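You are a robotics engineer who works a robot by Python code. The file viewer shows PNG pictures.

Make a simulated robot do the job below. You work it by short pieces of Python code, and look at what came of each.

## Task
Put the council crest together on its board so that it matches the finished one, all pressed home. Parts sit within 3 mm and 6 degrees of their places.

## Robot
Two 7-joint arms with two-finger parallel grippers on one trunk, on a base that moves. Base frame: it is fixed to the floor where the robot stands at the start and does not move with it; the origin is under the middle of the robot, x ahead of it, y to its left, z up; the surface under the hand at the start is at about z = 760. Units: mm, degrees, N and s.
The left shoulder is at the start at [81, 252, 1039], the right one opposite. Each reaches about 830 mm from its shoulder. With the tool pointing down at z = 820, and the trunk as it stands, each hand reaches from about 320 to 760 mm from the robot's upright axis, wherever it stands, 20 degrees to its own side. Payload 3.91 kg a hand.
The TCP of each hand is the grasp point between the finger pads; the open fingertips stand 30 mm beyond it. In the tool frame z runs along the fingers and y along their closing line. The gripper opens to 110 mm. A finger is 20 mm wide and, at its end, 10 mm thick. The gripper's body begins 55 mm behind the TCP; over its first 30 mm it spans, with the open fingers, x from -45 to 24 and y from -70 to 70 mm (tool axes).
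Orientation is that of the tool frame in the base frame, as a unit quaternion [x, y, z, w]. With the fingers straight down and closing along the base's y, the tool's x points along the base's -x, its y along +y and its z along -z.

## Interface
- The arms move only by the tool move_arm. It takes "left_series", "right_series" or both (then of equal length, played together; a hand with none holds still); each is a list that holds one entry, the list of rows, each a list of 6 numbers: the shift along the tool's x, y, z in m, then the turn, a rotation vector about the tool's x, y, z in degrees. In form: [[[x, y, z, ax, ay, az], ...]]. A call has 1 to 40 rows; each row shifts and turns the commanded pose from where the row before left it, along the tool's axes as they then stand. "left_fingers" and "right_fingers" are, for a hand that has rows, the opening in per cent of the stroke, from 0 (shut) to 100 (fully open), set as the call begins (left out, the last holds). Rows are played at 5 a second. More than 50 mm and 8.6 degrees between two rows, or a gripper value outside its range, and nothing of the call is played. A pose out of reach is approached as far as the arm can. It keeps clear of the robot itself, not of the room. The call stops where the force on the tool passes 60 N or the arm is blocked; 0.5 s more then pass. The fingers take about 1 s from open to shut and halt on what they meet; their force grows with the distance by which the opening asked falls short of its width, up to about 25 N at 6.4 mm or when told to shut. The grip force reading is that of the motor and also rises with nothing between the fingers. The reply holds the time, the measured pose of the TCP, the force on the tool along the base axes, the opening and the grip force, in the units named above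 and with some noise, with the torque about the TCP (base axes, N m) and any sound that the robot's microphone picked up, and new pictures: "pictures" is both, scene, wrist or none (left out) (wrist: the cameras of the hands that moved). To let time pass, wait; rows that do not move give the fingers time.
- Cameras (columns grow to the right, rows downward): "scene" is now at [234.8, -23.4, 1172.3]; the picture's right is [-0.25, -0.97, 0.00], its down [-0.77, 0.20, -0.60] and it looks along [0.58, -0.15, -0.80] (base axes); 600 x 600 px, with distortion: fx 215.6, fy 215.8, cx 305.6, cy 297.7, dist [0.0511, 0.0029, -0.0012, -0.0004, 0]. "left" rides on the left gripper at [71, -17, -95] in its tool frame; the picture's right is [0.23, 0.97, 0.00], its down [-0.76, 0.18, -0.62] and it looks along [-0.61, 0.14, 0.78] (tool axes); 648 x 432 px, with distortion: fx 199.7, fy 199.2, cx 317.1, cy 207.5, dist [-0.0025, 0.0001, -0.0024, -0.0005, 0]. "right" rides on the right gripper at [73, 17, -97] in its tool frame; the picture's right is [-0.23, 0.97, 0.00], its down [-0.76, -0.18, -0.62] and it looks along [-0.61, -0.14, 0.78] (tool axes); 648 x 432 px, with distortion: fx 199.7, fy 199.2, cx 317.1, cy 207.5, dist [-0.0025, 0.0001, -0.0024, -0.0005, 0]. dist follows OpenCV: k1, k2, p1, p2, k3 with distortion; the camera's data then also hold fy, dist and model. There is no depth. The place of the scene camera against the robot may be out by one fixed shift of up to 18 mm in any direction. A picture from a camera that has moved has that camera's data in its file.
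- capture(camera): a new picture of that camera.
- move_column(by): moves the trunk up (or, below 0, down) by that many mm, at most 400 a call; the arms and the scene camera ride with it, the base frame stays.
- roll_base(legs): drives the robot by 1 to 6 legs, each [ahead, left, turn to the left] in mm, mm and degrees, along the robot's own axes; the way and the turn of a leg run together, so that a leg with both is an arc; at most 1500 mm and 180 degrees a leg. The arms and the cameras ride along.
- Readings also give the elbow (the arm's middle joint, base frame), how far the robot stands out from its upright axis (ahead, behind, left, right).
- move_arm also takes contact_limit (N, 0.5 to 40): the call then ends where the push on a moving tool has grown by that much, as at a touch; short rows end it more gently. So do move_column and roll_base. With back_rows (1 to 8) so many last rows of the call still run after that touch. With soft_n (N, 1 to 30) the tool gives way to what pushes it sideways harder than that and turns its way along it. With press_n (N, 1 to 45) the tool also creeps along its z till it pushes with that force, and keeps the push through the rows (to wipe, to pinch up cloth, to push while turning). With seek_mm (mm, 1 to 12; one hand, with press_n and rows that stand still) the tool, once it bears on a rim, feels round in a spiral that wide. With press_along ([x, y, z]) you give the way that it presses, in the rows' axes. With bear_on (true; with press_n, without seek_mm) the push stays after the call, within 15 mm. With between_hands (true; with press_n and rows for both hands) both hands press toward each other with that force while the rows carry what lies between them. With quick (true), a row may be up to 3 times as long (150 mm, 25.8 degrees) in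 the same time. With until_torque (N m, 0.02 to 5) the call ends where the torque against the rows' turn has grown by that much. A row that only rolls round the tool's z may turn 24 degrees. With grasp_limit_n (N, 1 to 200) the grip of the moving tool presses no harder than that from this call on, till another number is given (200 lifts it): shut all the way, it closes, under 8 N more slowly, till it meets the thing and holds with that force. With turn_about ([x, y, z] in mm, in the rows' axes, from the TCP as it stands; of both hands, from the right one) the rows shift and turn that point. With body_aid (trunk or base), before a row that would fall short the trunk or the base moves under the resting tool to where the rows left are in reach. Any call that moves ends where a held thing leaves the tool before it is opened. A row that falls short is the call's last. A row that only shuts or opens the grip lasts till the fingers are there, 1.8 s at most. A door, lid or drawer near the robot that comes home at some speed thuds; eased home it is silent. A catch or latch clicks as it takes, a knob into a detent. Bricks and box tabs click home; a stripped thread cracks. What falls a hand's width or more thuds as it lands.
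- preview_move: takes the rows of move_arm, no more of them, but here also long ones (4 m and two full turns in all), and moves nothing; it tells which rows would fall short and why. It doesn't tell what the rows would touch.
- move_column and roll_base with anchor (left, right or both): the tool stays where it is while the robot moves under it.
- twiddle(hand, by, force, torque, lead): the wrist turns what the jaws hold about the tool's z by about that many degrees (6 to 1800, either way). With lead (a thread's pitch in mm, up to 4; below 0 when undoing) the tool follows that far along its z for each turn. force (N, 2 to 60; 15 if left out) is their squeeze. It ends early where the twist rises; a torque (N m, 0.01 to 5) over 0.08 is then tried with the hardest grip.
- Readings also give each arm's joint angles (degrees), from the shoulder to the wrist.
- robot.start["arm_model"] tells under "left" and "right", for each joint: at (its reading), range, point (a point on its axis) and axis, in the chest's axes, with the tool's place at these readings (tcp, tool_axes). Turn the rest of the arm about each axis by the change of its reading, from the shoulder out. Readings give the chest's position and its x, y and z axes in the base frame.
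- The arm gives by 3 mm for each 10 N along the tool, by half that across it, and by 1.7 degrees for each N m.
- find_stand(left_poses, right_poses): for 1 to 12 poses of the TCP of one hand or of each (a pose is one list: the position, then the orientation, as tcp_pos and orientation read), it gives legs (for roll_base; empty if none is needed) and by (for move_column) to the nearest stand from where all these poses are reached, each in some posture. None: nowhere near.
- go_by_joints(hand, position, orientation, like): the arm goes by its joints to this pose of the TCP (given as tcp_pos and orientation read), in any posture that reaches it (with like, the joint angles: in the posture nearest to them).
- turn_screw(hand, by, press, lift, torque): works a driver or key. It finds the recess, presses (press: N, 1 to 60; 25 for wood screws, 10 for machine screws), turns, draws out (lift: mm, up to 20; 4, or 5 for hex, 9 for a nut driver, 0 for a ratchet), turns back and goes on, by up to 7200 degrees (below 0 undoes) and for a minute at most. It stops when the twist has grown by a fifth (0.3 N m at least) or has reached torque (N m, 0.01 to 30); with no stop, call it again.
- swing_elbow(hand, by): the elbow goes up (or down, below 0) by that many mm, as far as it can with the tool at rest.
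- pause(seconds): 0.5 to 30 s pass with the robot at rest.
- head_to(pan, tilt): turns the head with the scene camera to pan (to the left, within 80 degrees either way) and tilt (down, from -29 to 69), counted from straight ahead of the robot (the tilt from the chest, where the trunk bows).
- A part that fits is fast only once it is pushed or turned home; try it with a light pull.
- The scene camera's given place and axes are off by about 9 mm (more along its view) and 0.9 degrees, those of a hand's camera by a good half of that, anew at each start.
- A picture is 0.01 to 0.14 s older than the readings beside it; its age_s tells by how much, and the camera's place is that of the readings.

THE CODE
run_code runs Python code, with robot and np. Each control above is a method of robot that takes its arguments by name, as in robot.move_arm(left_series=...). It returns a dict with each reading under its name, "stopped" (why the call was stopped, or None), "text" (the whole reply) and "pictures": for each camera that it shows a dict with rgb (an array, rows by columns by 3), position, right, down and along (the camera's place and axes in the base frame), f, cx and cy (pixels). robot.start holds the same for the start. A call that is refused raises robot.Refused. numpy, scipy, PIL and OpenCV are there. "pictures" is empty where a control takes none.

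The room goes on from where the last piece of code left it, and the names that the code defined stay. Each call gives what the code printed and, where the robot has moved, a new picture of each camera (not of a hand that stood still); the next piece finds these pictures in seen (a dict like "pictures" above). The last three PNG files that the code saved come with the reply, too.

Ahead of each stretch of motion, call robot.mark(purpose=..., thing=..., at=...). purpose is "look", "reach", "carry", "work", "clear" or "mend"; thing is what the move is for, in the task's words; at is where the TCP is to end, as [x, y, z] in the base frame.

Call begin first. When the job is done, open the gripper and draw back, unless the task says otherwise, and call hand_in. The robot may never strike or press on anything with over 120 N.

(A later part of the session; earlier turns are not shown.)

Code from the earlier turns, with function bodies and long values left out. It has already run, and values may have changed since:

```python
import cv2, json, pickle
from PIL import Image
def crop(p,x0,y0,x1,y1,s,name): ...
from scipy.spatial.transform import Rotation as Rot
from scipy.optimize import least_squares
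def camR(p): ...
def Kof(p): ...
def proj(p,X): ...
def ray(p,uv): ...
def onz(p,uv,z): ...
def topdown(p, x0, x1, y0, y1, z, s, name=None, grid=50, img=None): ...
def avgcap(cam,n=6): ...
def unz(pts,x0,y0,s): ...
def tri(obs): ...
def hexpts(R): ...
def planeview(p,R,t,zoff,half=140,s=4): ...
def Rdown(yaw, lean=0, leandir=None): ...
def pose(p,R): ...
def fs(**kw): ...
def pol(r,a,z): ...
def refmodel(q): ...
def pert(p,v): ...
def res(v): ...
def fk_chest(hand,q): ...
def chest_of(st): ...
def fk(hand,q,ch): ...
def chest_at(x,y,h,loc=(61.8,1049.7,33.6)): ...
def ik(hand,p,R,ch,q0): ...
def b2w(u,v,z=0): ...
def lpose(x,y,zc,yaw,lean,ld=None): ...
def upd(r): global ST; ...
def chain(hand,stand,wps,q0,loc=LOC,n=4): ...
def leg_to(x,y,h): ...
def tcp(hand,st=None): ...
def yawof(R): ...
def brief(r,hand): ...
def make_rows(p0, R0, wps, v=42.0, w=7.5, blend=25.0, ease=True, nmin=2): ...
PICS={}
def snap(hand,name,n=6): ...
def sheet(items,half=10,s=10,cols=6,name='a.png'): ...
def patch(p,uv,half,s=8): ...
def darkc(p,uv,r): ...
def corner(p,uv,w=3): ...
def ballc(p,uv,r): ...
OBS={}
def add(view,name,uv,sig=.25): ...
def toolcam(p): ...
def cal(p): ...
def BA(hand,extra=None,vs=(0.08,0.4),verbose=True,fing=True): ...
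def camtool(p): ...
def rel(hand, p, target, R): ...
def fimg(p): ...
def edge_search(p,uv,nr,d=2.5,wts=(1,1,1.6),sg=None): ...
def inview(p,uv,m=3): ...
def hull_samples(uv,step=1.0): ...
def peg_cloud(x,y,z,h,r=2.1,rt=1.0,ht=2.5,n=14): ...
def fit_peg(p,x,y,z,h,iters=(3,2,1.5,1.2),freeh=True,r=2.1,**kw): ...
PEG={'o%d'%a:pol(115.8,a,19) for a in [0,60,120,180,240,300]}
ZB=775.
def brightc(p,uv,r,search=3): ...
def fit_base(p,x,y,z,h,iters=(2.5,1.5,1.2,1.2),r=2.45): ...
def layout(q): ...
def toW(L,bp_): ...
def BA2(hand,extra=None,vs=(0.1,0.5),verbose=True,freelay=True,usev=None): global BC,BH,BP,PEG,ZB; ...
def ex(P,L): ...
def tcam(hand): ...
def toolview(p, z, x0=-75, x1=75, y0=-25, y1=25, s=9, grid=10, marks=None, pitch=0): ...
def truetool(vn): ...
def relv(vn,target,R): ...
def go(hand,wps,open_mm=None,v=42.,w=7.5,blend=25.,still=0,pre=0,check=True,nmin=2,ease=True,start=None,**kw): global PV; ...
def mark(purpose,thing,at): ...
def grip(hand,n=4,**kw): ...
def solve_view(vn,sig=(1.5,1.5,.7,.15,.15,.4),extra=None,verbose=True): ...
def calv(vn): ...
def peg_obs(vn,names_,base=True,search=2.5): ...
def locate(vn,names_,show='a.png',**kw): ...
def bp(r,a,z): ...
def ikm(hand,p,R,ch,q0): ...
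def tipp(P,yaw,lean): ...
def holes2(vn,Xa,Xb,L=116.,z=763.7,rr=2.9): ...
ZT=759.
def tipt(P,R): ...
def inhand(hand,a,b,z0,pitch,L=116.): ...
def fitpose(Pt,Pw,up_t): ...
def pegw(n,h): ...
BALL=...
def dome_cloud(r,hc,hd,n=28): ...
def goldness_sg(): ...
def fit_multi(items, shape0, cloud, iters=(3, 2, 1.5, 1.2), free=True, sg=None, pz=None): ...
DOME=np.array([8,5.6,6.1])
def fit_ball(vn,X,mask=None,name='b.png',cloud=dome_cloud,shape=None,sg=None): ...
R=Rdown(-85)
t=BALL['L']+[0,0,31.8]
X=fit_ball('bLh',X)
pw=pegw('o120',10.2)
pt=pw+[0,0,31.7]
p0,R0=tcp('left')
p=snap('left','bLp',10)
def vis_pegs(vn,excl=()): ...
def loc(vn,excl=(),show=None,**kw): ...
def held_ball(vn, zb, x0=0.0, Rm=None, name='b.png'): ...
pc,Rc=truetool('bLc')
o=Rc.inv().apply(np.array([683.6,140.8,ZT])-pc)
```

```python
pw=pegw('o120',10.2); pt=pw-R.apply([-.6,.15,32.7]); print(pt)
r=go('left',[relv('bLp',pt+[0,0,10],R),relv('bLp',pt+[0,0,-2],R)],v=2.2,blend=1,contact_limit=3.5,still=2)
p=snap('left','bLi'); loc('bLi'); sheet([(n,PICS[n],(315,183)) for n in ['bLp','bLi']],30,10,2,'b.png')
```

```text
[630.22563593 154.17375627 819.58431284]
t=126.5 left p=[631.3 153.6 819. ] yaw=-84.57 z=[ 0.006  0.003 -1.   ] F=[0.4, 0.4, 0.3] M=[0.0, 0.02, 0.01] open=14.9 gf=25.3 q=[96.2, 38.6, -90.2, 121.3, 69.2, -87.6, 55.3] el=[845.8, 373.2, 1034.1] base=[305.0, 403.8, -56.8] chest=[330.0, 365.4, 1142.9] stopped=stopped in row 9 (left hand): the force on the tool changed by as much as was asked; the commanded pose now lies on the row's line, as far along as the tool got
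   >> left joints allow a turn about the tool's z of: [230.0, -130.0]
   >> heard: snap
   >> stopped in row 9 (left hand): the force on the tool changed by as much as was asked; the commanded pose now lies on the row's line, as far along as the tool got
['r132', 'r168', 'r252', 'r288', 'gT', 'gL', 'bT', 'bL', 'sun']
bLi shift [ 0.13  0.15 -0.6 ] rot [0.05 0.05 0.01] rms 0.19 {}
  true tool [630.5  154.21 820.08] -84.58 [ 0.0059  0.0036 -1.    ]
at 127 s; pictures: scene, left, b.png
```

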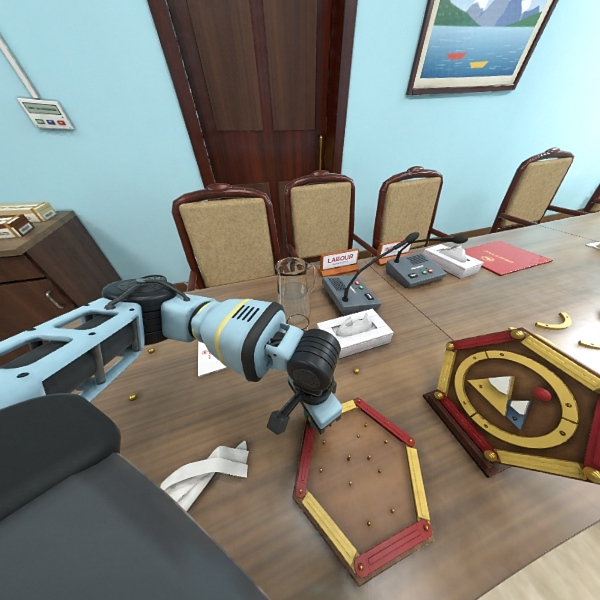

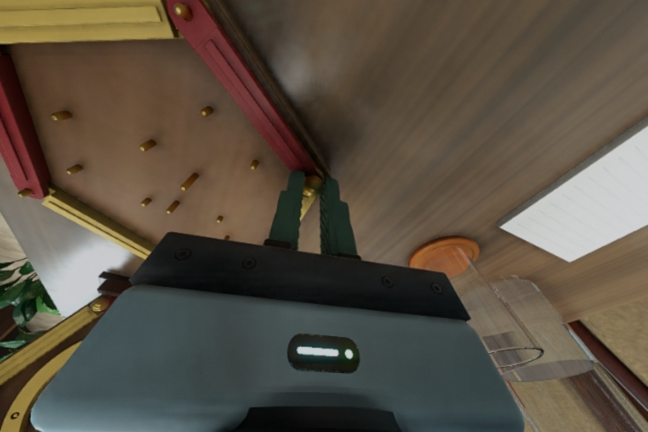

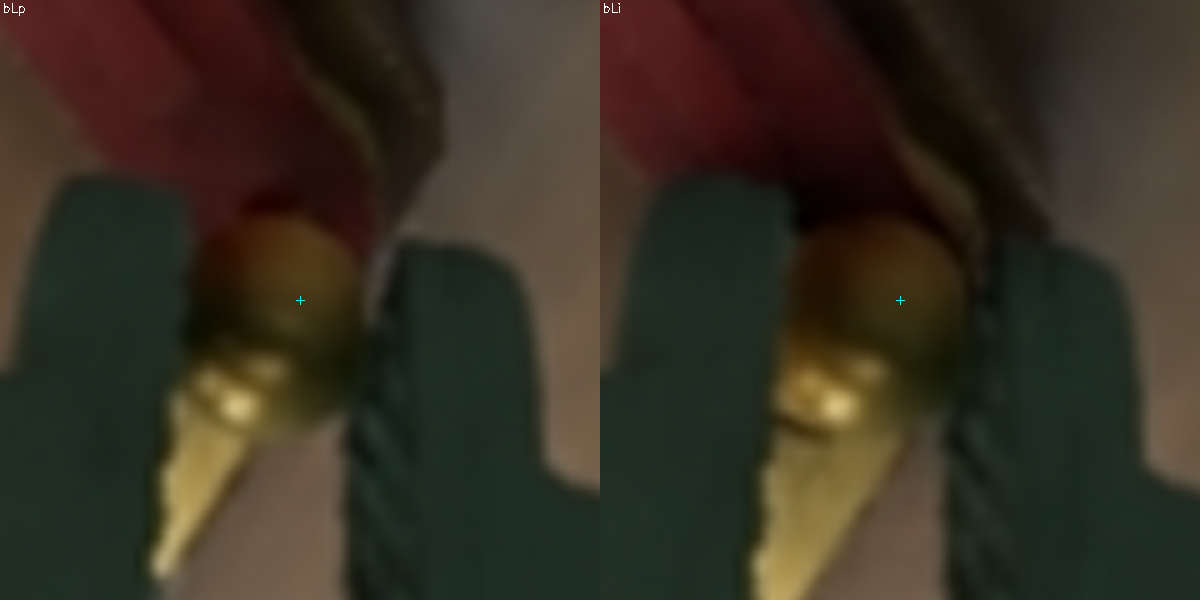

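```python
mark('work','light pull on the first corner cap',pt+[0,0,1])
r=upd(robot.move_arm(left_series=[[[0,0,-.0007,0,0,0]]*2+[[0]*6]*3])); brief(r,'left')
p=snap('left','bLj'); loc('bLj')
```

```text
t=127.6 left p=[631.3 153.6 819. ] yaw=-84.57 z=[ 0.006  0.003 -1.   ] F=[-0.2, -0.1, -2.7] M=[-0.05, 0.04, 0.02] open=14.9 gf=25.0 q=[96.2, 38.6, -90.2, 121.3, 69.3, -87.6, 55.3] el=[845.8, 373.2, 1034.1] base=[305.0, 403.8, -56.8] chest=[330.1, 365.2, 1142.9] stopped=None
   >> left joints allow a turn about the tool's z of: [230.0, -130.0]
['r132', 'r168', 'r252', 'r288', 'gT', 'gL', 'bT', 'bL', 'sun']
bLj shift [ 0.12  0.21 -0.72] rot [0.03 0.05 0.  ] rms 0.18 {}
  true tool [630.52 154.18 820.04] -84.58 [ 0.0054  0.0037 -1.    ]
at 128 s; pictures: scene
```

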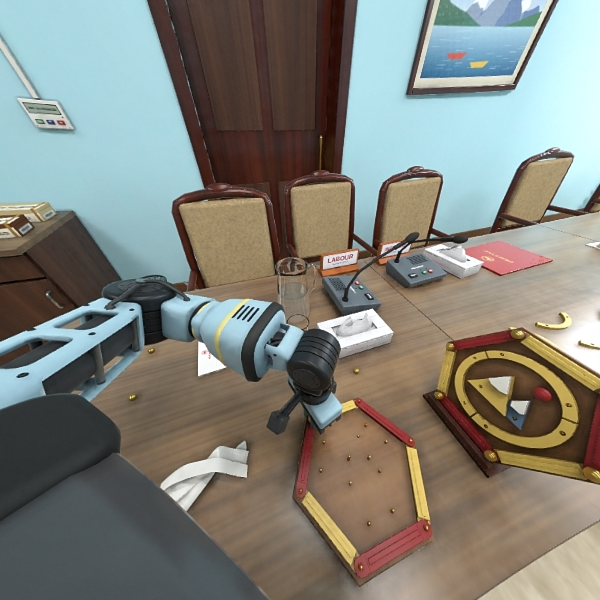

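```python
p0,R0=tcp('left')
mark('clear','first corner cap',p0+[0,0,35])
go('left',[(p0+[0,0,35],R0)],open_mm=32,pre=2,v=25)
R=Rdown(-28); t=BALL['R']+[0,0,31.5]
mark('reach','second corner cap',t)
go('left',[(t+[-5,10,70],R),(t+[0,0,26],R)],blend=40)
p=snap('left','bRh'); print(camtool(p)[0],yawof(camtool(p)[1])); X=fit_ball('bRh',BALL['R'])
```

```text
t=129.5 left p=[630.3 153.9 856.1] yaw=-84.57 z=[ 0.006  0.003 -1.   ] F=[-0.3, 0.9, -0.5] M=[0.03, 0.05, 0.03] open=32.1 gf=0.2 q=[99.2, 38.9, -87.1, 123.5, 73.9, -91.0, 56.3] el=[850.2, 367.0, 1050.6] base=[305.0, 403.8, -56.8] chest=[329.9, 365.3, 1143.0] stopped=None
   >> left joints allow a turn about the tool's z of: [230.0, -120.0]
t=132.2 left p=[684.4 -20.2 817.7] yaw=-28.35 z=[ 0.     0.002 -1.   ] F=[-1.0, -0.1, 0.2] M=[0.04, -0.01, 0.01] open=32.1 gf=0.0 q=[98.0, 18.3, -82.5, 76.2, 72.2, -87.1, 85.6] el=[783.7, 274.1, 1033.8] base=[305.0, 403.8, -56.8] chest=[329.9, 365.4, 1143.2] stopped=None
   >> left joints allow a turn about the tool's z of: [260.0, -90.0]
[684.15101972 -18.45774447 817.43612321] -28.175804414451264
ball [686.58 -18.22 759.  ] err 0.43
at 132 s; pictures: scene, left, b.png
```

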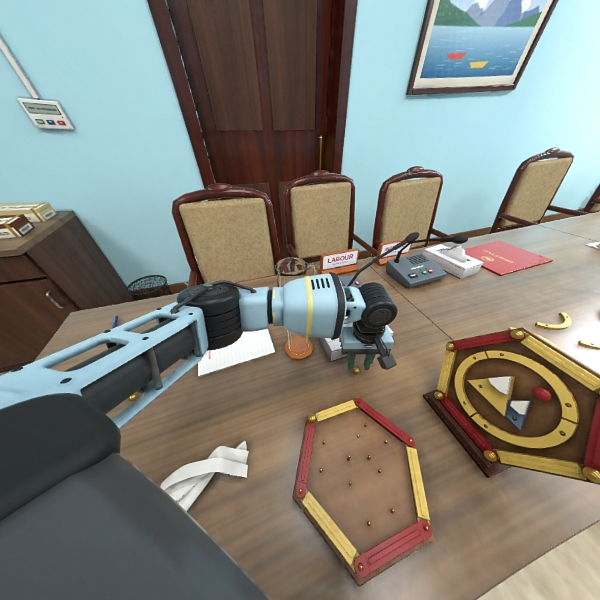

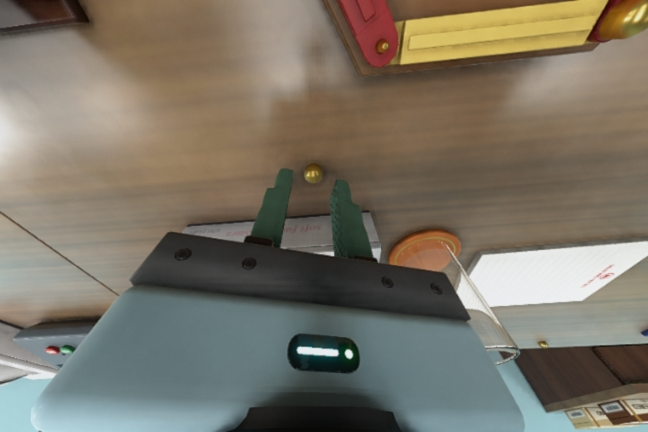

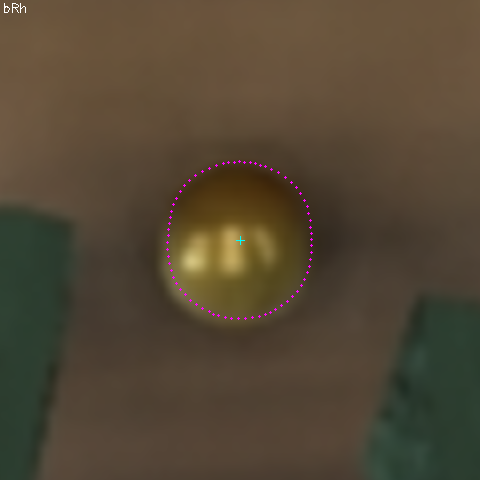

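```python
def held_ball(vn,zb,x0=0.,lean=0.,name='b.png',y=0.1):
    p=PICS[vn]; c=tcam(p['hand']); Rm=(Rdown(0,lean).inv()).as_matrix()
    X=np.array([x0,y,zb]); v=np.zeros(1); cl=dome_cloud(*DOME)
    UV=lambda v: proj(c,X+(cl+[v[0],0,0])@Rm.T)
    for d in (3,2,1.5,1.2):
        uv=UV(v); I,J,W,N=hull_samples(uv,.6); k=np.abs(N[:,0])<.65; I,J,W,N=I[k],J[k],W[k],N[k]; q=uv[I]*(1-W)+uv[J]*W
        off,st=edge_search(p,q,N,d); tq=q+N*off[:,None]; w=np.clip(st/np.percentile(st,40),0,1)
        f=lambda u:(((UV(u)[I]*(1-W)+UV(u)[J]*W)-tq)*N).sum(1)*w/.3
        s=least_squares(f,v,loss='soft_l1'); v=s.x
    P=X+Rm@[v[0],0,0]; uv=UV(v); I,J,W,N=hull_samples(uv,.8); o=uv[I]*(1-W)+uv[J]*W
    print('held',vn,P.round(2),round(np.sqrt(np.mean(s.fun**2))*.3,2)); return P,(vn,p,o.mean(0),o)
print(held_ball('bLc',32.7)[0],held_ball('bLi',32.7)[0])
go('left',[relv('bRh',X+[-.3,-.3,31.7],R)],v=10)
grip('left')
p=snap('left','bRc'); print(camtool(p)[0])
pw=pegw('o60',10.2); pt=pw+[0,0,32]
mark('carry','second corner cap',pt)
p0,R0=tcp('left')
go('left',[(p0+[0,0,48],R),(pt+[0,0,20],R),(pt+[0,0,14],R)],v=25,blend=20)
p=snap('left','bRp',10); print(camtool(p)[0],yawof(camtool(p)[1]))
zb=camtool(PICS['bRc'])[0][2]-ZT
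o1,i1=held_ball('bRc',zb); o2,i2=held_ball('bRp',zb); sheet([i1,i2],25,10,2,'b.png'); loc('bRp',show='a.png')
```

```text
held bLc [-0.81  0.1  32.7 ] 0.64
held bLi [-0.25  0.1  32.7 ] 0.55
[-0.80505787  0.1        32.7       ] [-0.25498916  0.1        32.7       ]
t=133.5 left p=[686.7 -20.  790. ] yaw=-28.38 z=[-0.005 -0.005 -1.   ] F=[-0.4, 1.0, 3.3] M=[0.03, -0.05, -0.02] open=32.1 gf=0.1 q=[95.5, 17.8, -83.0, 73.9, 70.4, -84.3, 84.2] el=[776.6, 270.6, 1019.6] base=[305.0, 403.8, -56.8] chest=[329.8, 365.5, 1143.3] stopped=None
   >> left joints allow a turn about the tool's z of: [250.0, -90.0]
t=134.7 left p=[687.2 -19.5 790.8] yaw=-27.77 z=[-0.002 -0.001 -1.   ] F=[0.2, 1.6, 2.5] M=[0.12, -0.06, -0.02] open=14.7 gf=25.4 q=[95.5, 17.8, -83.0, 73.9, 70.3, -84.5, 84.7] el=[776.6, 270.6, 1019.6] base=[305.0, 403.8, -56.8] chest=[329.9, 365.7, 1143.2] stopped=None
   >> left joints allow a turn about the tool's z of: [250.0, -90.0]
[686.065361   -18.74332022 789.04392882]
t=136.8 left p=[611.5  40.3 830.8] yaw=-28.38 z=[-0.    -0.002 -1.   ] F=[0.0, -1.0, 0.7] M=[0.01, 0.04, 0.01] open=14.7 gf=25.2 q=[96.6, 21.8, -83.8, 98.0, 71.0, -90.7, 103.4] el=[795.1, 288.8, 1024.0] base=[305.0, 403.8, -56.8] chest=[330.1, 365.3, 1143.0] stopped=None
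   >> left joints allow a turn about the tool's z of: [280.0, -70.0]
[608.80457195  40.0371313  831.26598107] -28.234460517449058
held bRc [-0.43  0.1  30.04] 0.31
held bRp [-3.000e-02  1.000e-01  3.004e+01] 0.35
['r48', 'r132', 'r168', 'r12', 'gT', 'bT', 'sun']
bRp shift [ 1.17  0.57 -0.6 ] rot [-0.1  -0.01 -0.03] rms 0.24 {'r132_t': 0.9}
  true tool [609.99  40.39 830.73] -28.26 [-0.0043 -0.006  -1.    ]
at 137 s; pictures: scene, left, b.png, a.png
```

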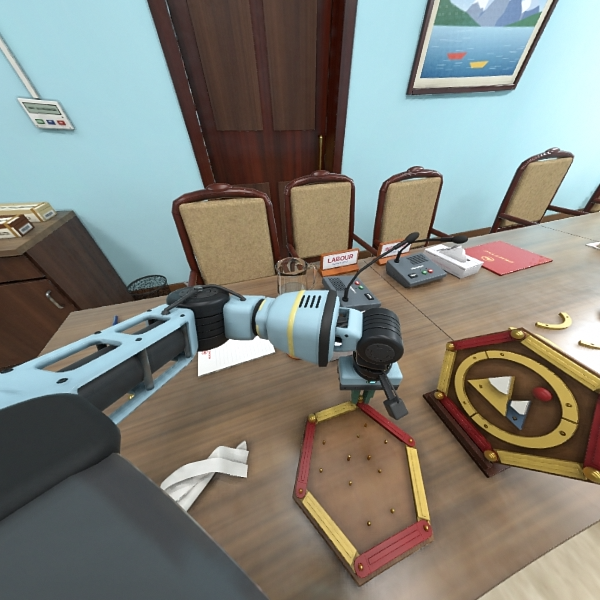

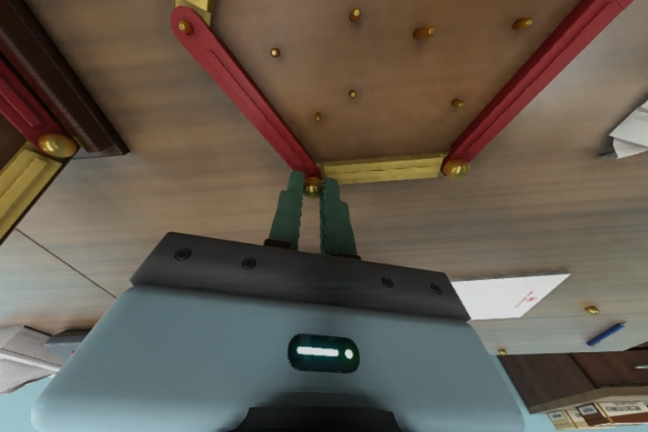

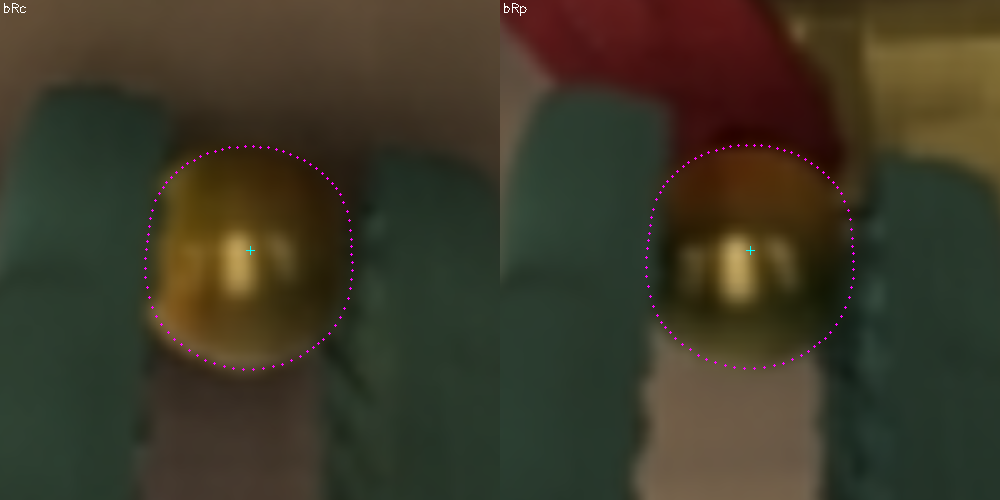

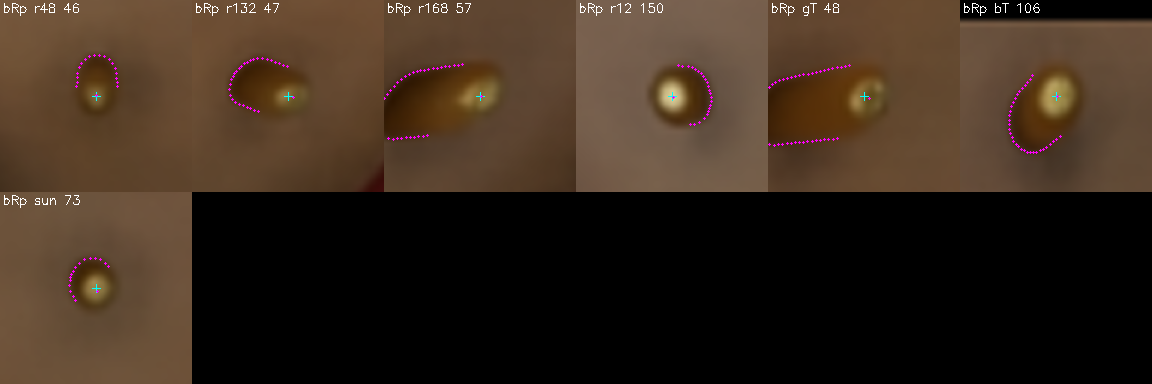

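```python
pt=pw-R.apply([-.3,.15,30.1]); print(pt)
r=go('left',[relv('bRp',pt+[0,0,10],R),relv('bRp',pt+[0,0,-3.5],R)],v=2.2,blend=1,contact_limit=6,still=2)
p=snap('left','bRi'); loc('bRi'); sheet([(n,PICS[n],(315,183)) for n in ['bRp','bRi']],30,10,2,'b.png')
```

```text
[610.5561455   39.25602173 816.98431284]
t=139.2 left p=[611.9  38.5 821.1] yaw=-28.24 z=[ 0.002  0.001 -1.   ] F=[-0.3, -0.1, 0.9] M=[0.01, 0.02, -0.02] open=14.7 gf=25.1 q=[95.6, 21.3, -84.3, 96.6, 70.1, -90.1, 102.7] el=[792.1, 288.4, 1019.5] base=[305.0, 403.8, -56.8] chest=[329.9, 365.4, 1143.0] stopped=stopped in row 9 (left hand): the force on the tool changed by as much as was asked; the commanded pose now lies on the row's line, as far along as the tool got
   >> left joints allow a turn about the tool's z of: [280.0, -80.0]
   >> stopped in row 9 (left hand): the force on the tool changed by as much as was asked; the commanded pose now lies on the row's line, as far along as the tool got
['r48', 'r132', 'r168', 'r12', 'gT', 'bT', 'sun']
bRi shift [ 1.2  -0.13 -0.39] rot [-0.05 -0.04  0.09] rms 0.21 {'r132_t': 0.8}
  true tool [610.25  39.14 819.53] -28.3 [ 2.e-04  9.e-04 -1.e+00]
at 139 s; pictures: scene, left, b.png
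```

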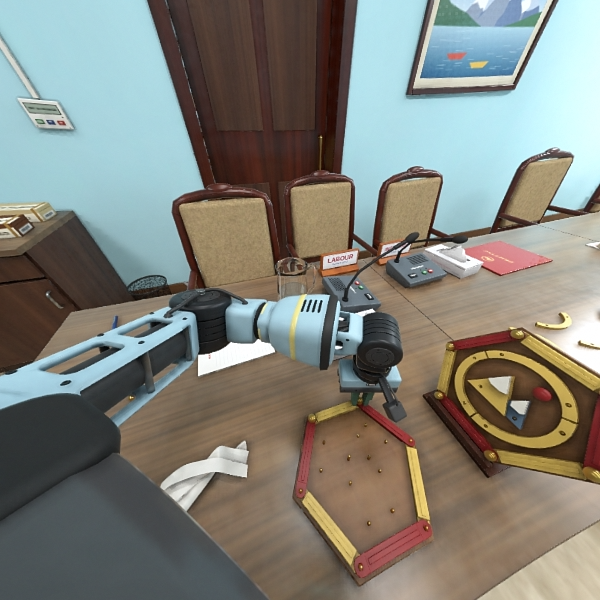

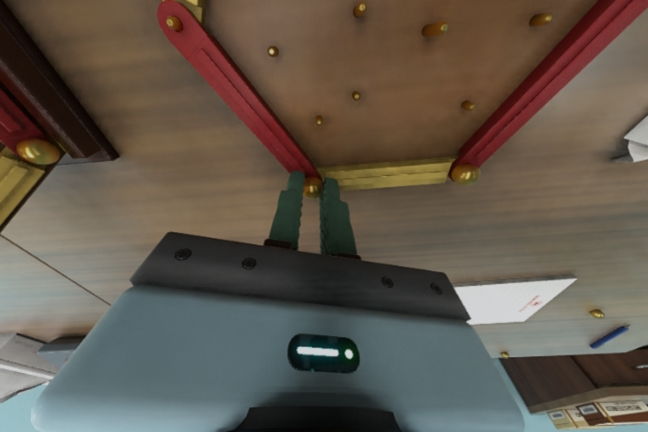

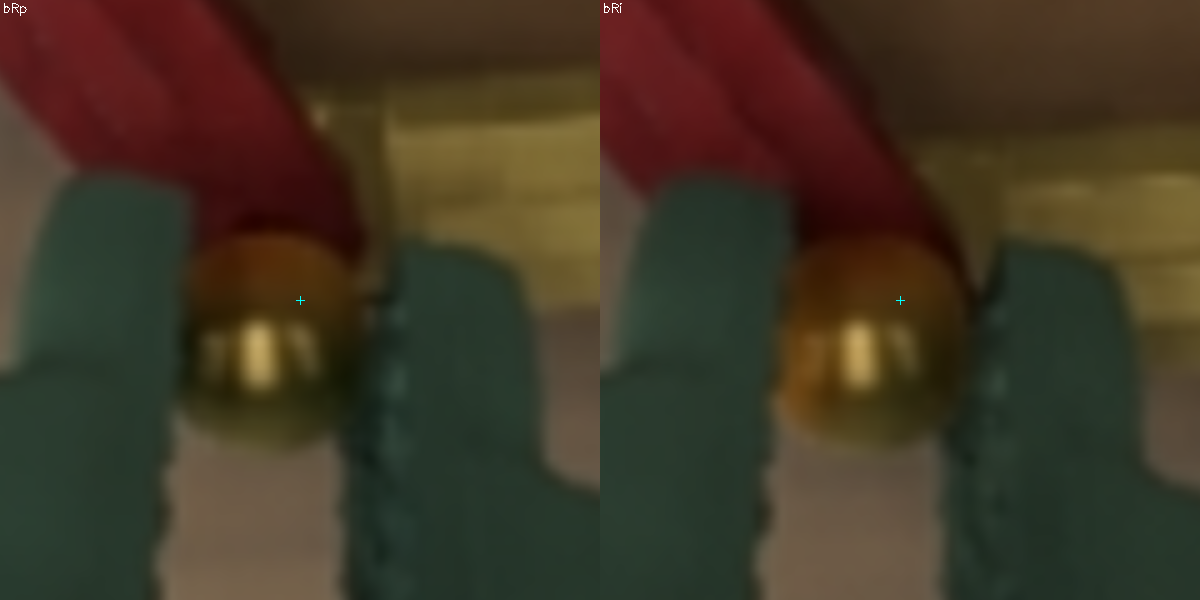

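```python
mark('mend','second corner cap, not yet home',pt+[0,0,3.5])
r=upd(robot.move_arm(left_series=[[[0]*6,[0]*6,[0,0,-.001,0,0,0],[0]*6]],left_fingers=20/1.1)); brief(r,'left')
p=snap('left','bRj'); loc('bRj'); sheet([(n,PICS[n],(315,183)) for n in ['bRi','bRj']],30,10,2,'b.png')
```

```text
t=140.4 left p=[612.3  38.6 821.3] yaw=-27.77 z=[ 0.001  0.004 -1.   ] F=[-0.3, 0.2, -0.4] M=[0.02, -0.01, 0.03] open=19.9 gf=0.0 q=[95.6, 21.3, -84.2, 96.7, 70.1, -90.3, 103.3] el=[792.1, 288.4, 1019.5] base=[305.0, 403.8, -56.8] chest=[330.0, 365.3, 1143.0] stopped=None
   >> left joints allow a turn about the tool's z of: [280.0, -80.0]
['r48', 'r132', 'r168', 'r12', 'gT', 'bT', 'sun']
bRj shift [ 0.95  0.09 -0.76] rot [-0.14 -0.03 -0.02] rms 0.19 {}
  true tool [610.24  39.21 820.64] -27.79 [ 1.2e-03  4.0e-04 -1.0e+00]
at 140 s; pictures: scene, left, b.png
```

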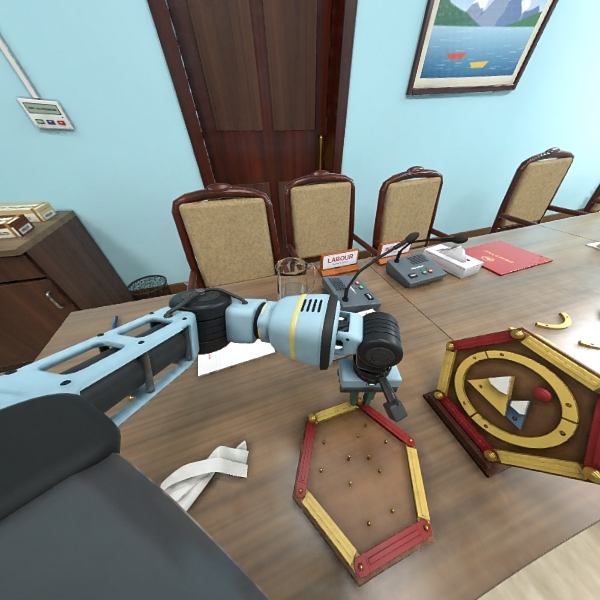

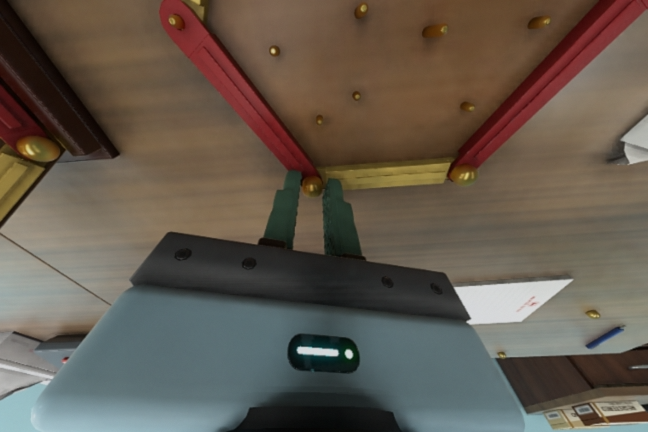

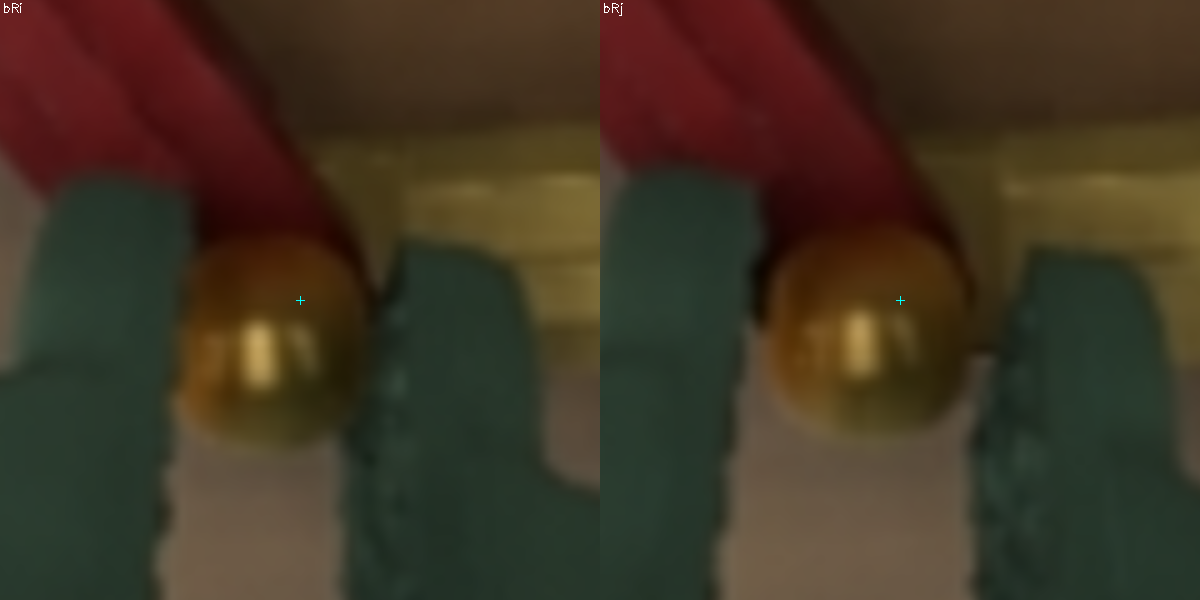

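```python
r=upd(robot.move_arm(left_series=[[[0,0,-.001,0,0,0]]])); brief(r,'left')
grip('left',2)
mark('work','press the second corner cap home',pt+[0,0,3])
r=upd(robot.move_arm(left_series=[[[0,0,.0015,0,0,0]]*4+[[0]*6]*2],contact_limit=7)); brief(r,'left')
p=snap('left','bRk'); loc('bRk'); sheet([(n,PICS[n],(315,183)) for n in ['bRj','bRk']],30,10,2,'b.png')
```

```text
t=140.7 left p=[612.4  38.6 821.4] yaw=-27.77 z=[ 0.001  0.004 -1.   ] F=[0.4, -1.0, 0.0] M=[0.02, -0.01, -0.02] open=19.9 gf=0.1 q=[95.7, 21.3, -84.2, 96.7, 70.1, -90.3, 103.3] el=[792.1, 288.4, 1019.5] base=[305.0, 403.8, -56.8] chest=[330.0, 365.3, 1143.0] stopped=None
   >> left joints allow a turn about the tool's z of: [280.0, -80.0]
t=141.5 left p=[611.6  39.1 822.2] yaw=-27.77 z=[ 0.001  0.004 -1.   ] F=[-0.4, 0.3, 0.2] M=[0.04, 0.0, -0.03] open=14.7 gf=24.6 q=[95.7, 21.3, -84.1, 96.8, 70.2, -90.4, 103.3] el=[794.4, 287.4, 1021.1] base=[305.0, 403.8, -56.8] chest=[330.0, 365.3, 1143.0] stopped=None
   >> left joints allow a turn about the tool's z of: [280.0, -80.0]
t=142.9 left p=[611.6  39.  820.5] yaw=-27.77 z=[ 0.001  0.004 -1.   ] F=[-0.5, -0.6, 0.2] M=[0.02, 0.0, 0.01] open=14.7 gf=25.0 q=[95.5, 21.3, -84.1, 96.8, 69.9, -90.3, 103.3] el=[792.8, 287.6, 1022.4] base=[305.0, 403.8, -56.8] chest=[329.9, 365.4, 1143.0] stopped=stopped in row 4 (left hand): the force on the tool changed by as much as was asked; the commanded pose now lies on the row's line, as far along as the tool got
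   >> left joints allow a turn about the tool's z of: [280.0, -80.0]
   >> heard: snap
   >> stopped in row 4 (left hand): the force on the tool changed by as much as was asked; the commanded pose now lies on the row's line, as far along as the tool got
['r48', 'r132', 'r168', 'r12', 'gT', 'sun']
bRk shift [0.26 0.47 0.94] rot [-0.04 -0.   -0.02] rms 0.19 {}
  true tool [610.3   39.54 819.84] -27.76 [ 0.0017  0.0016 -1.    ]
at 143 s; pictures: scene, left, b.png
```

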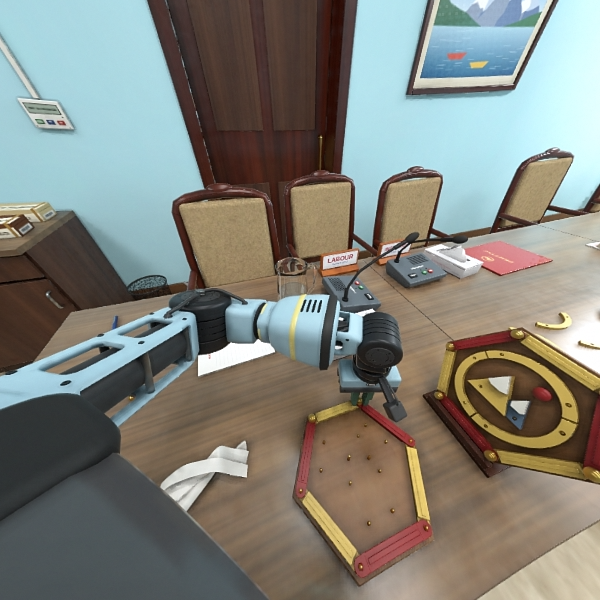

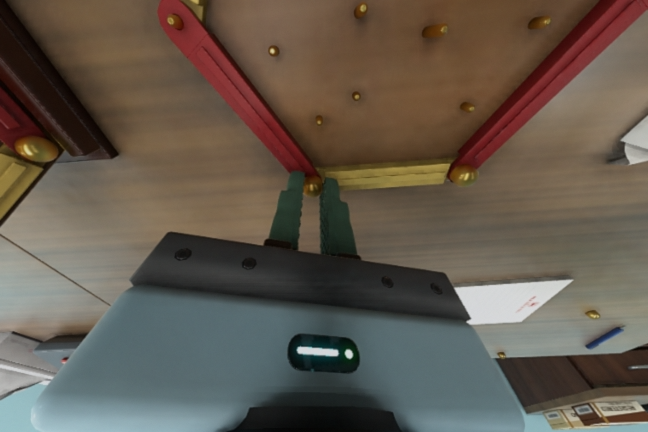

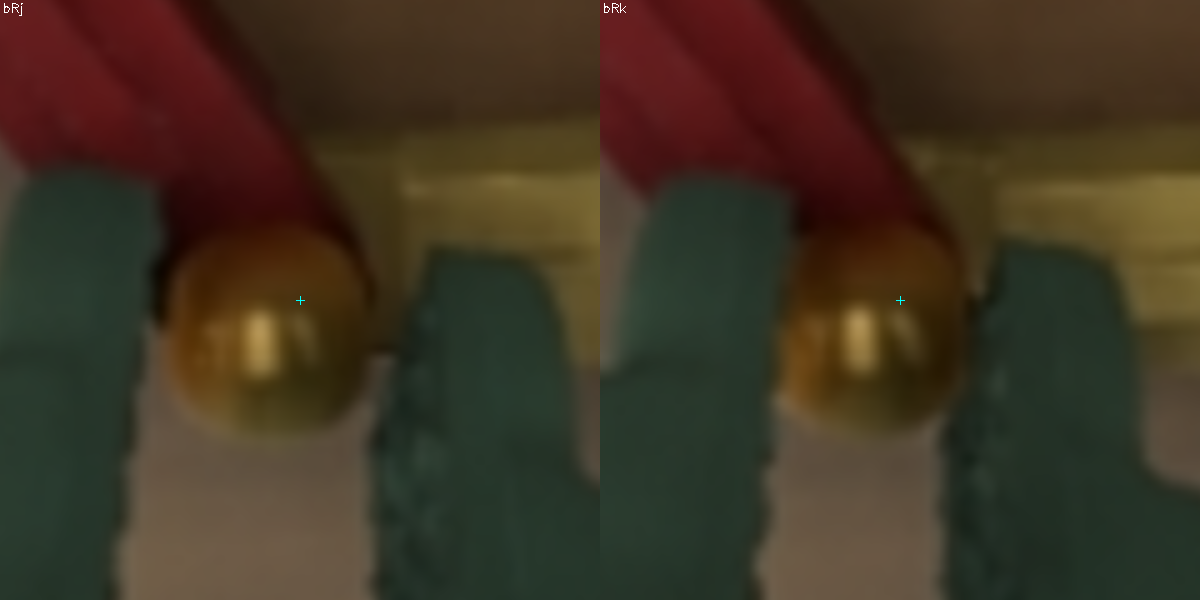

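```python
def pull(hand,thing,d=1.3):
    p0,R0=tcp(hand); mark('work','light pull on the '+thing,p0+[0,0,d]); v=list(R0.inv().apply([0,0,d/2000]))+[0,0,0]
    r=upd(robot.move_arm(**{hand+'_series':[[v,v]+[[0.]*6]*3]})); brief(r,hand); return r[hand+'_contact_force'][2]
def release(hand,thing,open_mm,up=35,pre=2):
    p0,R0=tcp(hand); mark('clear',thing,p0+[0,0,up]); return go(hand,[(p0+[0,0,up],R0)],open_mm=open_mm,pre=pre,v=25)
f=pull('left','second corner cap'); assert f<-1.2
release('left','second corner cap',32)
R=Rdown(-95); t=BALL['899']+[0,0,32.8]
mark('reach','third corner cap',t)
go('left',[([700,150,880],Rdown(-45)),([850,300,880],Rdown(-70)),(t+[0,-5,70],R),(t+[0,0,26],R)],blend=45)
p=snap('left','b9h'); print(camtool(p)[0],yawof(camtool(p)[1])); 
def fit_ball(vn,X,name='b.png'):
    p=PICS[vn]; c=calv(vn)
    sh,P,outl,e=fit_multi([(p,c,np.array(X,float),np.eye(3),None)],DOME,dome_cloud,iters=(5,4,3,2),free=False,sg=goldness_sg())
    sh,P,outl,e=fit_multi([(p,c,P[0],np.eye(3),None)],DOME+[.15,0,.2],dome_cloud,iters=(1.2,1.2),free=False,sg=None)
    print('ball',P[0].round(2),'err',round(e,2)); sheet([(vn,p,outl[0].mean(0),outl[0])],30,8,1,name); return P[0]
X=fit_ball('b9h',BALL['899'])
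```

```text
t=144.6 left p=[609.6  37.8 821.4] yaw=-27.77 z=[ 0.001  0.004 -1.   ] F=[0.2, 1.3, 0.5] M=[0.01, -0.02, -0.01] open=14.7 gf=24.7 q=[95.5, 21.2, -84.0, 96.7, 70.0, -90.4, 103.3] el=[795.1, 288.2, 1017.5] base=[305.0, 403.8, -56.8] chest=[330.1, 365.1, 1143.0] stopped=None
   >> left joints allow a turn about the tool's z of: [280.0, -80.0]
Traceback (most recent call last):
  File "code69", line 7, in <module>
    f=pull('left','second corner cap'); assert f<-1.2
                                               ^^^^^^
AssertionError
at 145 s; pictures: scene
```

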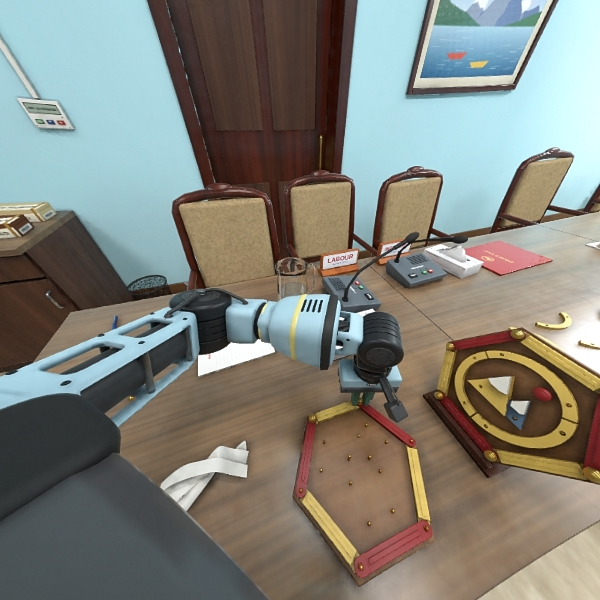

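```python
p=snap('left','bRl',12); loc('bRl'); sheet([(n,PICS[n],(315,183)) for n in ['bRj','bRk','bRl']],25,10,3,'b.png')
def shift_between(a,b,box):
    x0,y0,x1,y1=box; A=cv2.cvtColor(PICS[a]['rgb'],cv2.COLOR_RGB2GRAY).astype(np.float32); B=cv2.cvtColor(PICS[b]['rgb'],cv2.COLOR_RGB2GRAY).astype(np.float32)
    M=np.array([[1,0,x0],[0,1,y0]],np.float32); cc,M=cv2.findTransformECC(A[y0:y1,x0:x1].copy(),B,M,cv2.MOTION_TRANSLATION,(3,200,1e-6),None,1); return (M[:,2]-[x0,y0]).round(2),round(cc,3)
for nm,box in [('cap',(306,180,319,198)),('cap1',(448,162,482,186)),('refball',(15,135,65,168)),('peg sun',(348,88,364,104)),('o0',(160,8,190,36))]: print(nm,shift_between('bRk','bRl',box),shift_between('bRj','bRk',box),shift_between('bRi','bRj',box))
```

```text
['r48', 'r132', 'r168', 'r12', 'gT', 'bT', 'sun']
bRl shift [0.69 0.4  0.04] rot [0.   0.01 0.25] rms 0.22 {'gT_t': 0.7}
  true tool [610.33  39.58 820.26] -27.57 [ 6.0e-04  1.7e-03 -1.0e+00]
cap (array([-0.03,  0.01]), 0.998) (array([ 0.08, -0.42]), 0.976) (array([ 0.06, -1.27]), 0.967)
cap1 (array([-0.41,  0.22]), 0.993) (array([-0.05,  0.46]), 0.991) (array([-1.32,  0.56]), 0.985)
refball (array([3.02, 0.37]), 0.992) (array([-1.71,  0.34]), 0.993) (array([ 0.2 , -2.88]), 0.994)
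peg sun (array([0.23, 0.18]), 0.983) (array([-0.43,  0.23]), 0.973) (array([0.48, 0.14]), 0.973)
o0 (array([ 0.55, -0.65]), 0.981) (array([-1.47, -0.2 ]), 0.984) (array([ 2.17, -1.59]), 0.981)
at 145 s; pictures: b.png
```

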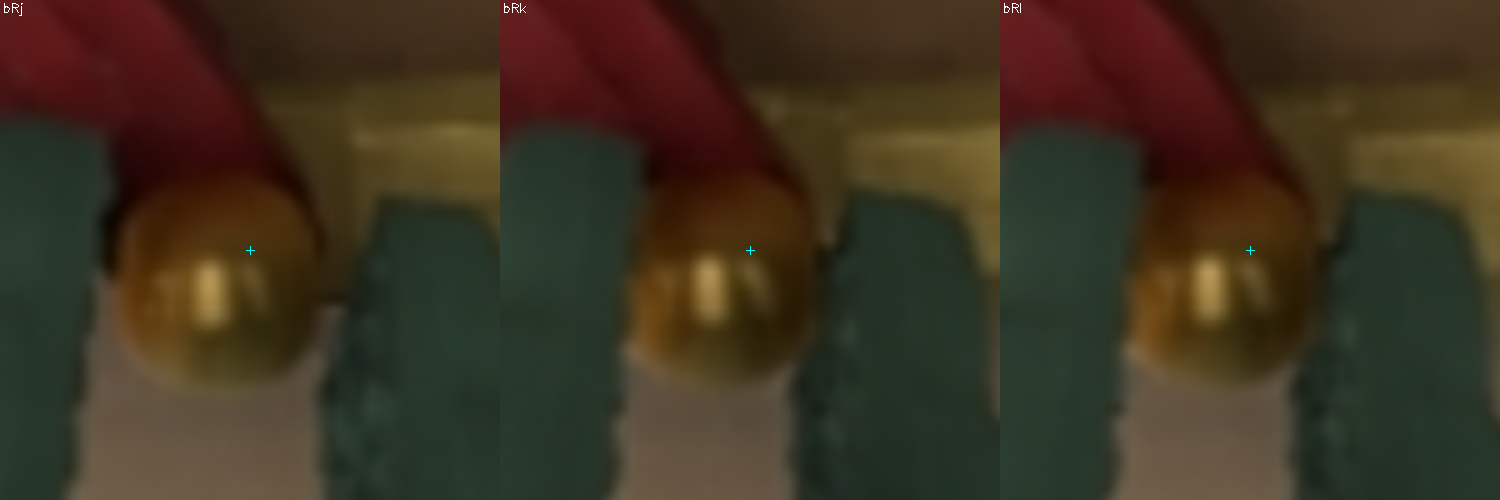

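```python
def rel_motion(a,b,pts):
    # pts: list of (u,v,z,half)
    A=cv2.cvtColor(PICS[a]['rgb'],cv2.COLOR_RGB2GRAY).astype(np.float32); B=cv2.cvtColor(PICS[b]['rgb'],cv2.COLOR_RGB2GRAY).astype(np.float32); c=calv(a)
    X=[];U=[]
    for u,v,z,h in pts:
        x0,y0=max(u-h,0),max(v-h,0); M=np.array([[1,0,x0],[0,1,y0]],np.float32)
        try: cc,M=cv2.findTransformECC(A[y0:v+h,x0:u+h].copy(),B,M,cv2.MOTION_TRANSLATION,(3,200,1e-6),None,1)
        except Exception: continue
        X.append(onz(c,(u,v),z)[0]); U.append(M[:,2]-[x0,y0]+[u,v])
    X=np.array(X);U=np.array(U); s=least_squares(lambda v:(proj(pert(c,v),X)-U).ravel(),np.zeros(6),loss='soft_l1',f_scale=.1)
    c2=pert(c,s.x); n=tcam(PICS[a]['hand']); T=[]
    for q in (c,c2): Rt=camR(q).T@camR(n); T.append((q['position']-Rt@n['position'],Rt))
    print(a,b,'dTCP',(T[1][0]-T[0][0]).round(2),'drot',np.degrees(Rot.from_matrix(T[1][1]@T[0][1].T).as_rotvec()).round(2),'rms',np.sqrt(np.mean(s.fun**2)).round(2))
Wp=[(40,150,800,14),(118,156,762,10),(615,158,765,10),(573,279,766,8),(593,315,764,8),(503,356,764,6),(590,343,762,8),(622,328,762,8),(60,358,800,8),(92,122,765,14),(535,300,766,10)]
Bp=[(465,174,793,12),(175,21,790,10),(274,50,783,8),(361,11,788,8),(434,31,790,12),(540,22,782,10),(468,107,782,8),(356,96,780,7),(320,120,782,7)]
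for a,b in [('bRk','bRl'),('bRj','bRk'),('bRi','bRj')]:
    print('world',end=' ');rel_motion(a,b,Wp); print('board',end=' ');rel_motion(a,b,Bp)
```

```text
world bRk bRl dTCP [-0.59 -0.61  0.73] drot [ 0.02  0.03 -0.05] rms 0.14
board bRk bRl dTCP [ 0.06 -0.13 -0.04] drot [0.22 0.11 0.2 ] rms 0.08
world bRj bRk dTCP [ 0.02  0.33 -0.68] drot [ 0.   -0.03  0.02] rms 0.24
board bRj bRk dTCP [ 0.1   0.36 -0.68] drot [0.04 0.01 0.04] rms 0.07
world bRi bRj dTCP [-0.11  0.36  1.16] drot [-0.1  -0.07  0.47] rms 0.59
board bRi bRj dTCP [0.04 0.07 0.99] drot [-0.    0.01  0.54] rms 0.06
at 145 s; pictures: none, as the robot has not moved
```

```python
r=upd(robot.pause(seconds=0.5)); brief(r,'left')
mark('work','ease off the pull on the second corner cap',pt+[0,0,3])
r=upd(robot.move_arm(left_series=[[[0,0,.001,0,0,0]]*2+[[0]*6]*2])); brief(r,'left')
p=snap('left','bRm',12)
for a,b in [('bRk','bRm')]:
    print('world',end=' ');rel_motion(a,b,Wp); print('board',end=' ');rel_motion(a,b,Bp)
print(shift_between('bRk','bRm',(306,180,319,198)))
```

```text
t=145.1 left p=[609.6  37.8 821.5] yaw=-27.77 z=[ 0.001  0.004 -1.   ] F=[-1.1, 0.4, 0.4] M=[0.02, 0.02, 0.02] open=14.7 gf=25.9 q=[95.5, 21.2, -84.0, 96.7, 70.0, -90.4, 103.3] el=[795.1, 288.2, 1017.5] base=[305.0, 403.8, -56.8] chest=[330.0, 365.2, 1143.0] stopped=None
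t=146.5 left p=[611.6  38.6 820. ] yaw=-27.77 z=[ 0.001  0.004 -1.   ] F=[-0.7, 0.1, 2.6] M=[0.0, 0.0, -0.02] open=14.7 gf=25.4 q=[95.4, 21.2, -84.0, 96.6, 69.9, -90.4, 103.2] el=[789.6, 287.9, 1019.9] base=[305.0, 403.8, -56.8] chest=[329.9, 365.4, 1143.1] stopped=None
   >> left joints allow a turn about the tool's z of: [280.0, -80.0]
world bRk bRm dTCP [-0.31 -0.56  0.05] drot [0.01 0.02 0.  ] rms 0.15
board bRk bRm dTCP [ 0.08 -0.04 -0.09] drot [0.07 0.12 0.2 ] rms 0.06
(array([-0.02, -0.02]), 0.998)
at 147 s; pictures: scene
```

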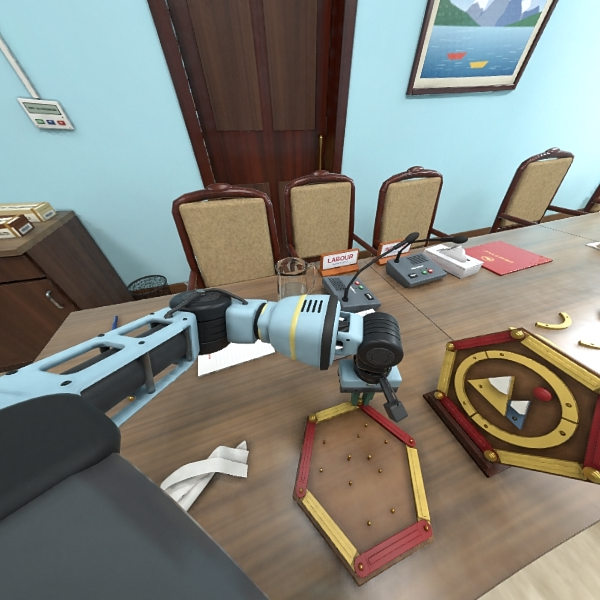

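```python
c=calv('bLi'); Bp2=[tuple(int(x) for x in proj(c,pegw(n,PEG[n][2]/2))[0])+(ZB+PEG[n][2]/2,9) for n in ['r132','r168','r252','r288','gT','gL','bT','bL','sun','o180','o300']]
Wp2=[(501,225,766,10),(570,260,766,10),(412,255,762,10),(476,243,762,8),(100,303,800,10),(112,276,775,8),(20,415,860,12),(540,355,864,8)]
print('world',end=' ');rel_motion('bLi','bLj',Wp2); print('board',end=' ');rel_motion('bLi','bLj',Bp2)
Image.fromarray(np.vstack([cv2.resize(np.clip(128+4*(PICS[b]['rgb'].astype(float)*PICS[a]['rgb'].mean()/PICS[b]['rgb'].mean()-PICS[a]['rgb']),0,255).astype(np.uint8)[:300],None,fx=2,fy=2) for a,b in [('bRm','bRl'),('bLi','bLj')]])).save('a.png')
```

```text
world bLi bLj dTCP [-0.01 -0.03 -0.03] drot [0.01 0.02 0.  ] rms 0.05
board bLi bLj dTCP [ 0.   -0.02 -0.01] drot [ 0.01  0.02 -0.  ] rms 0.05
at 147 s; pictures: a.png
```

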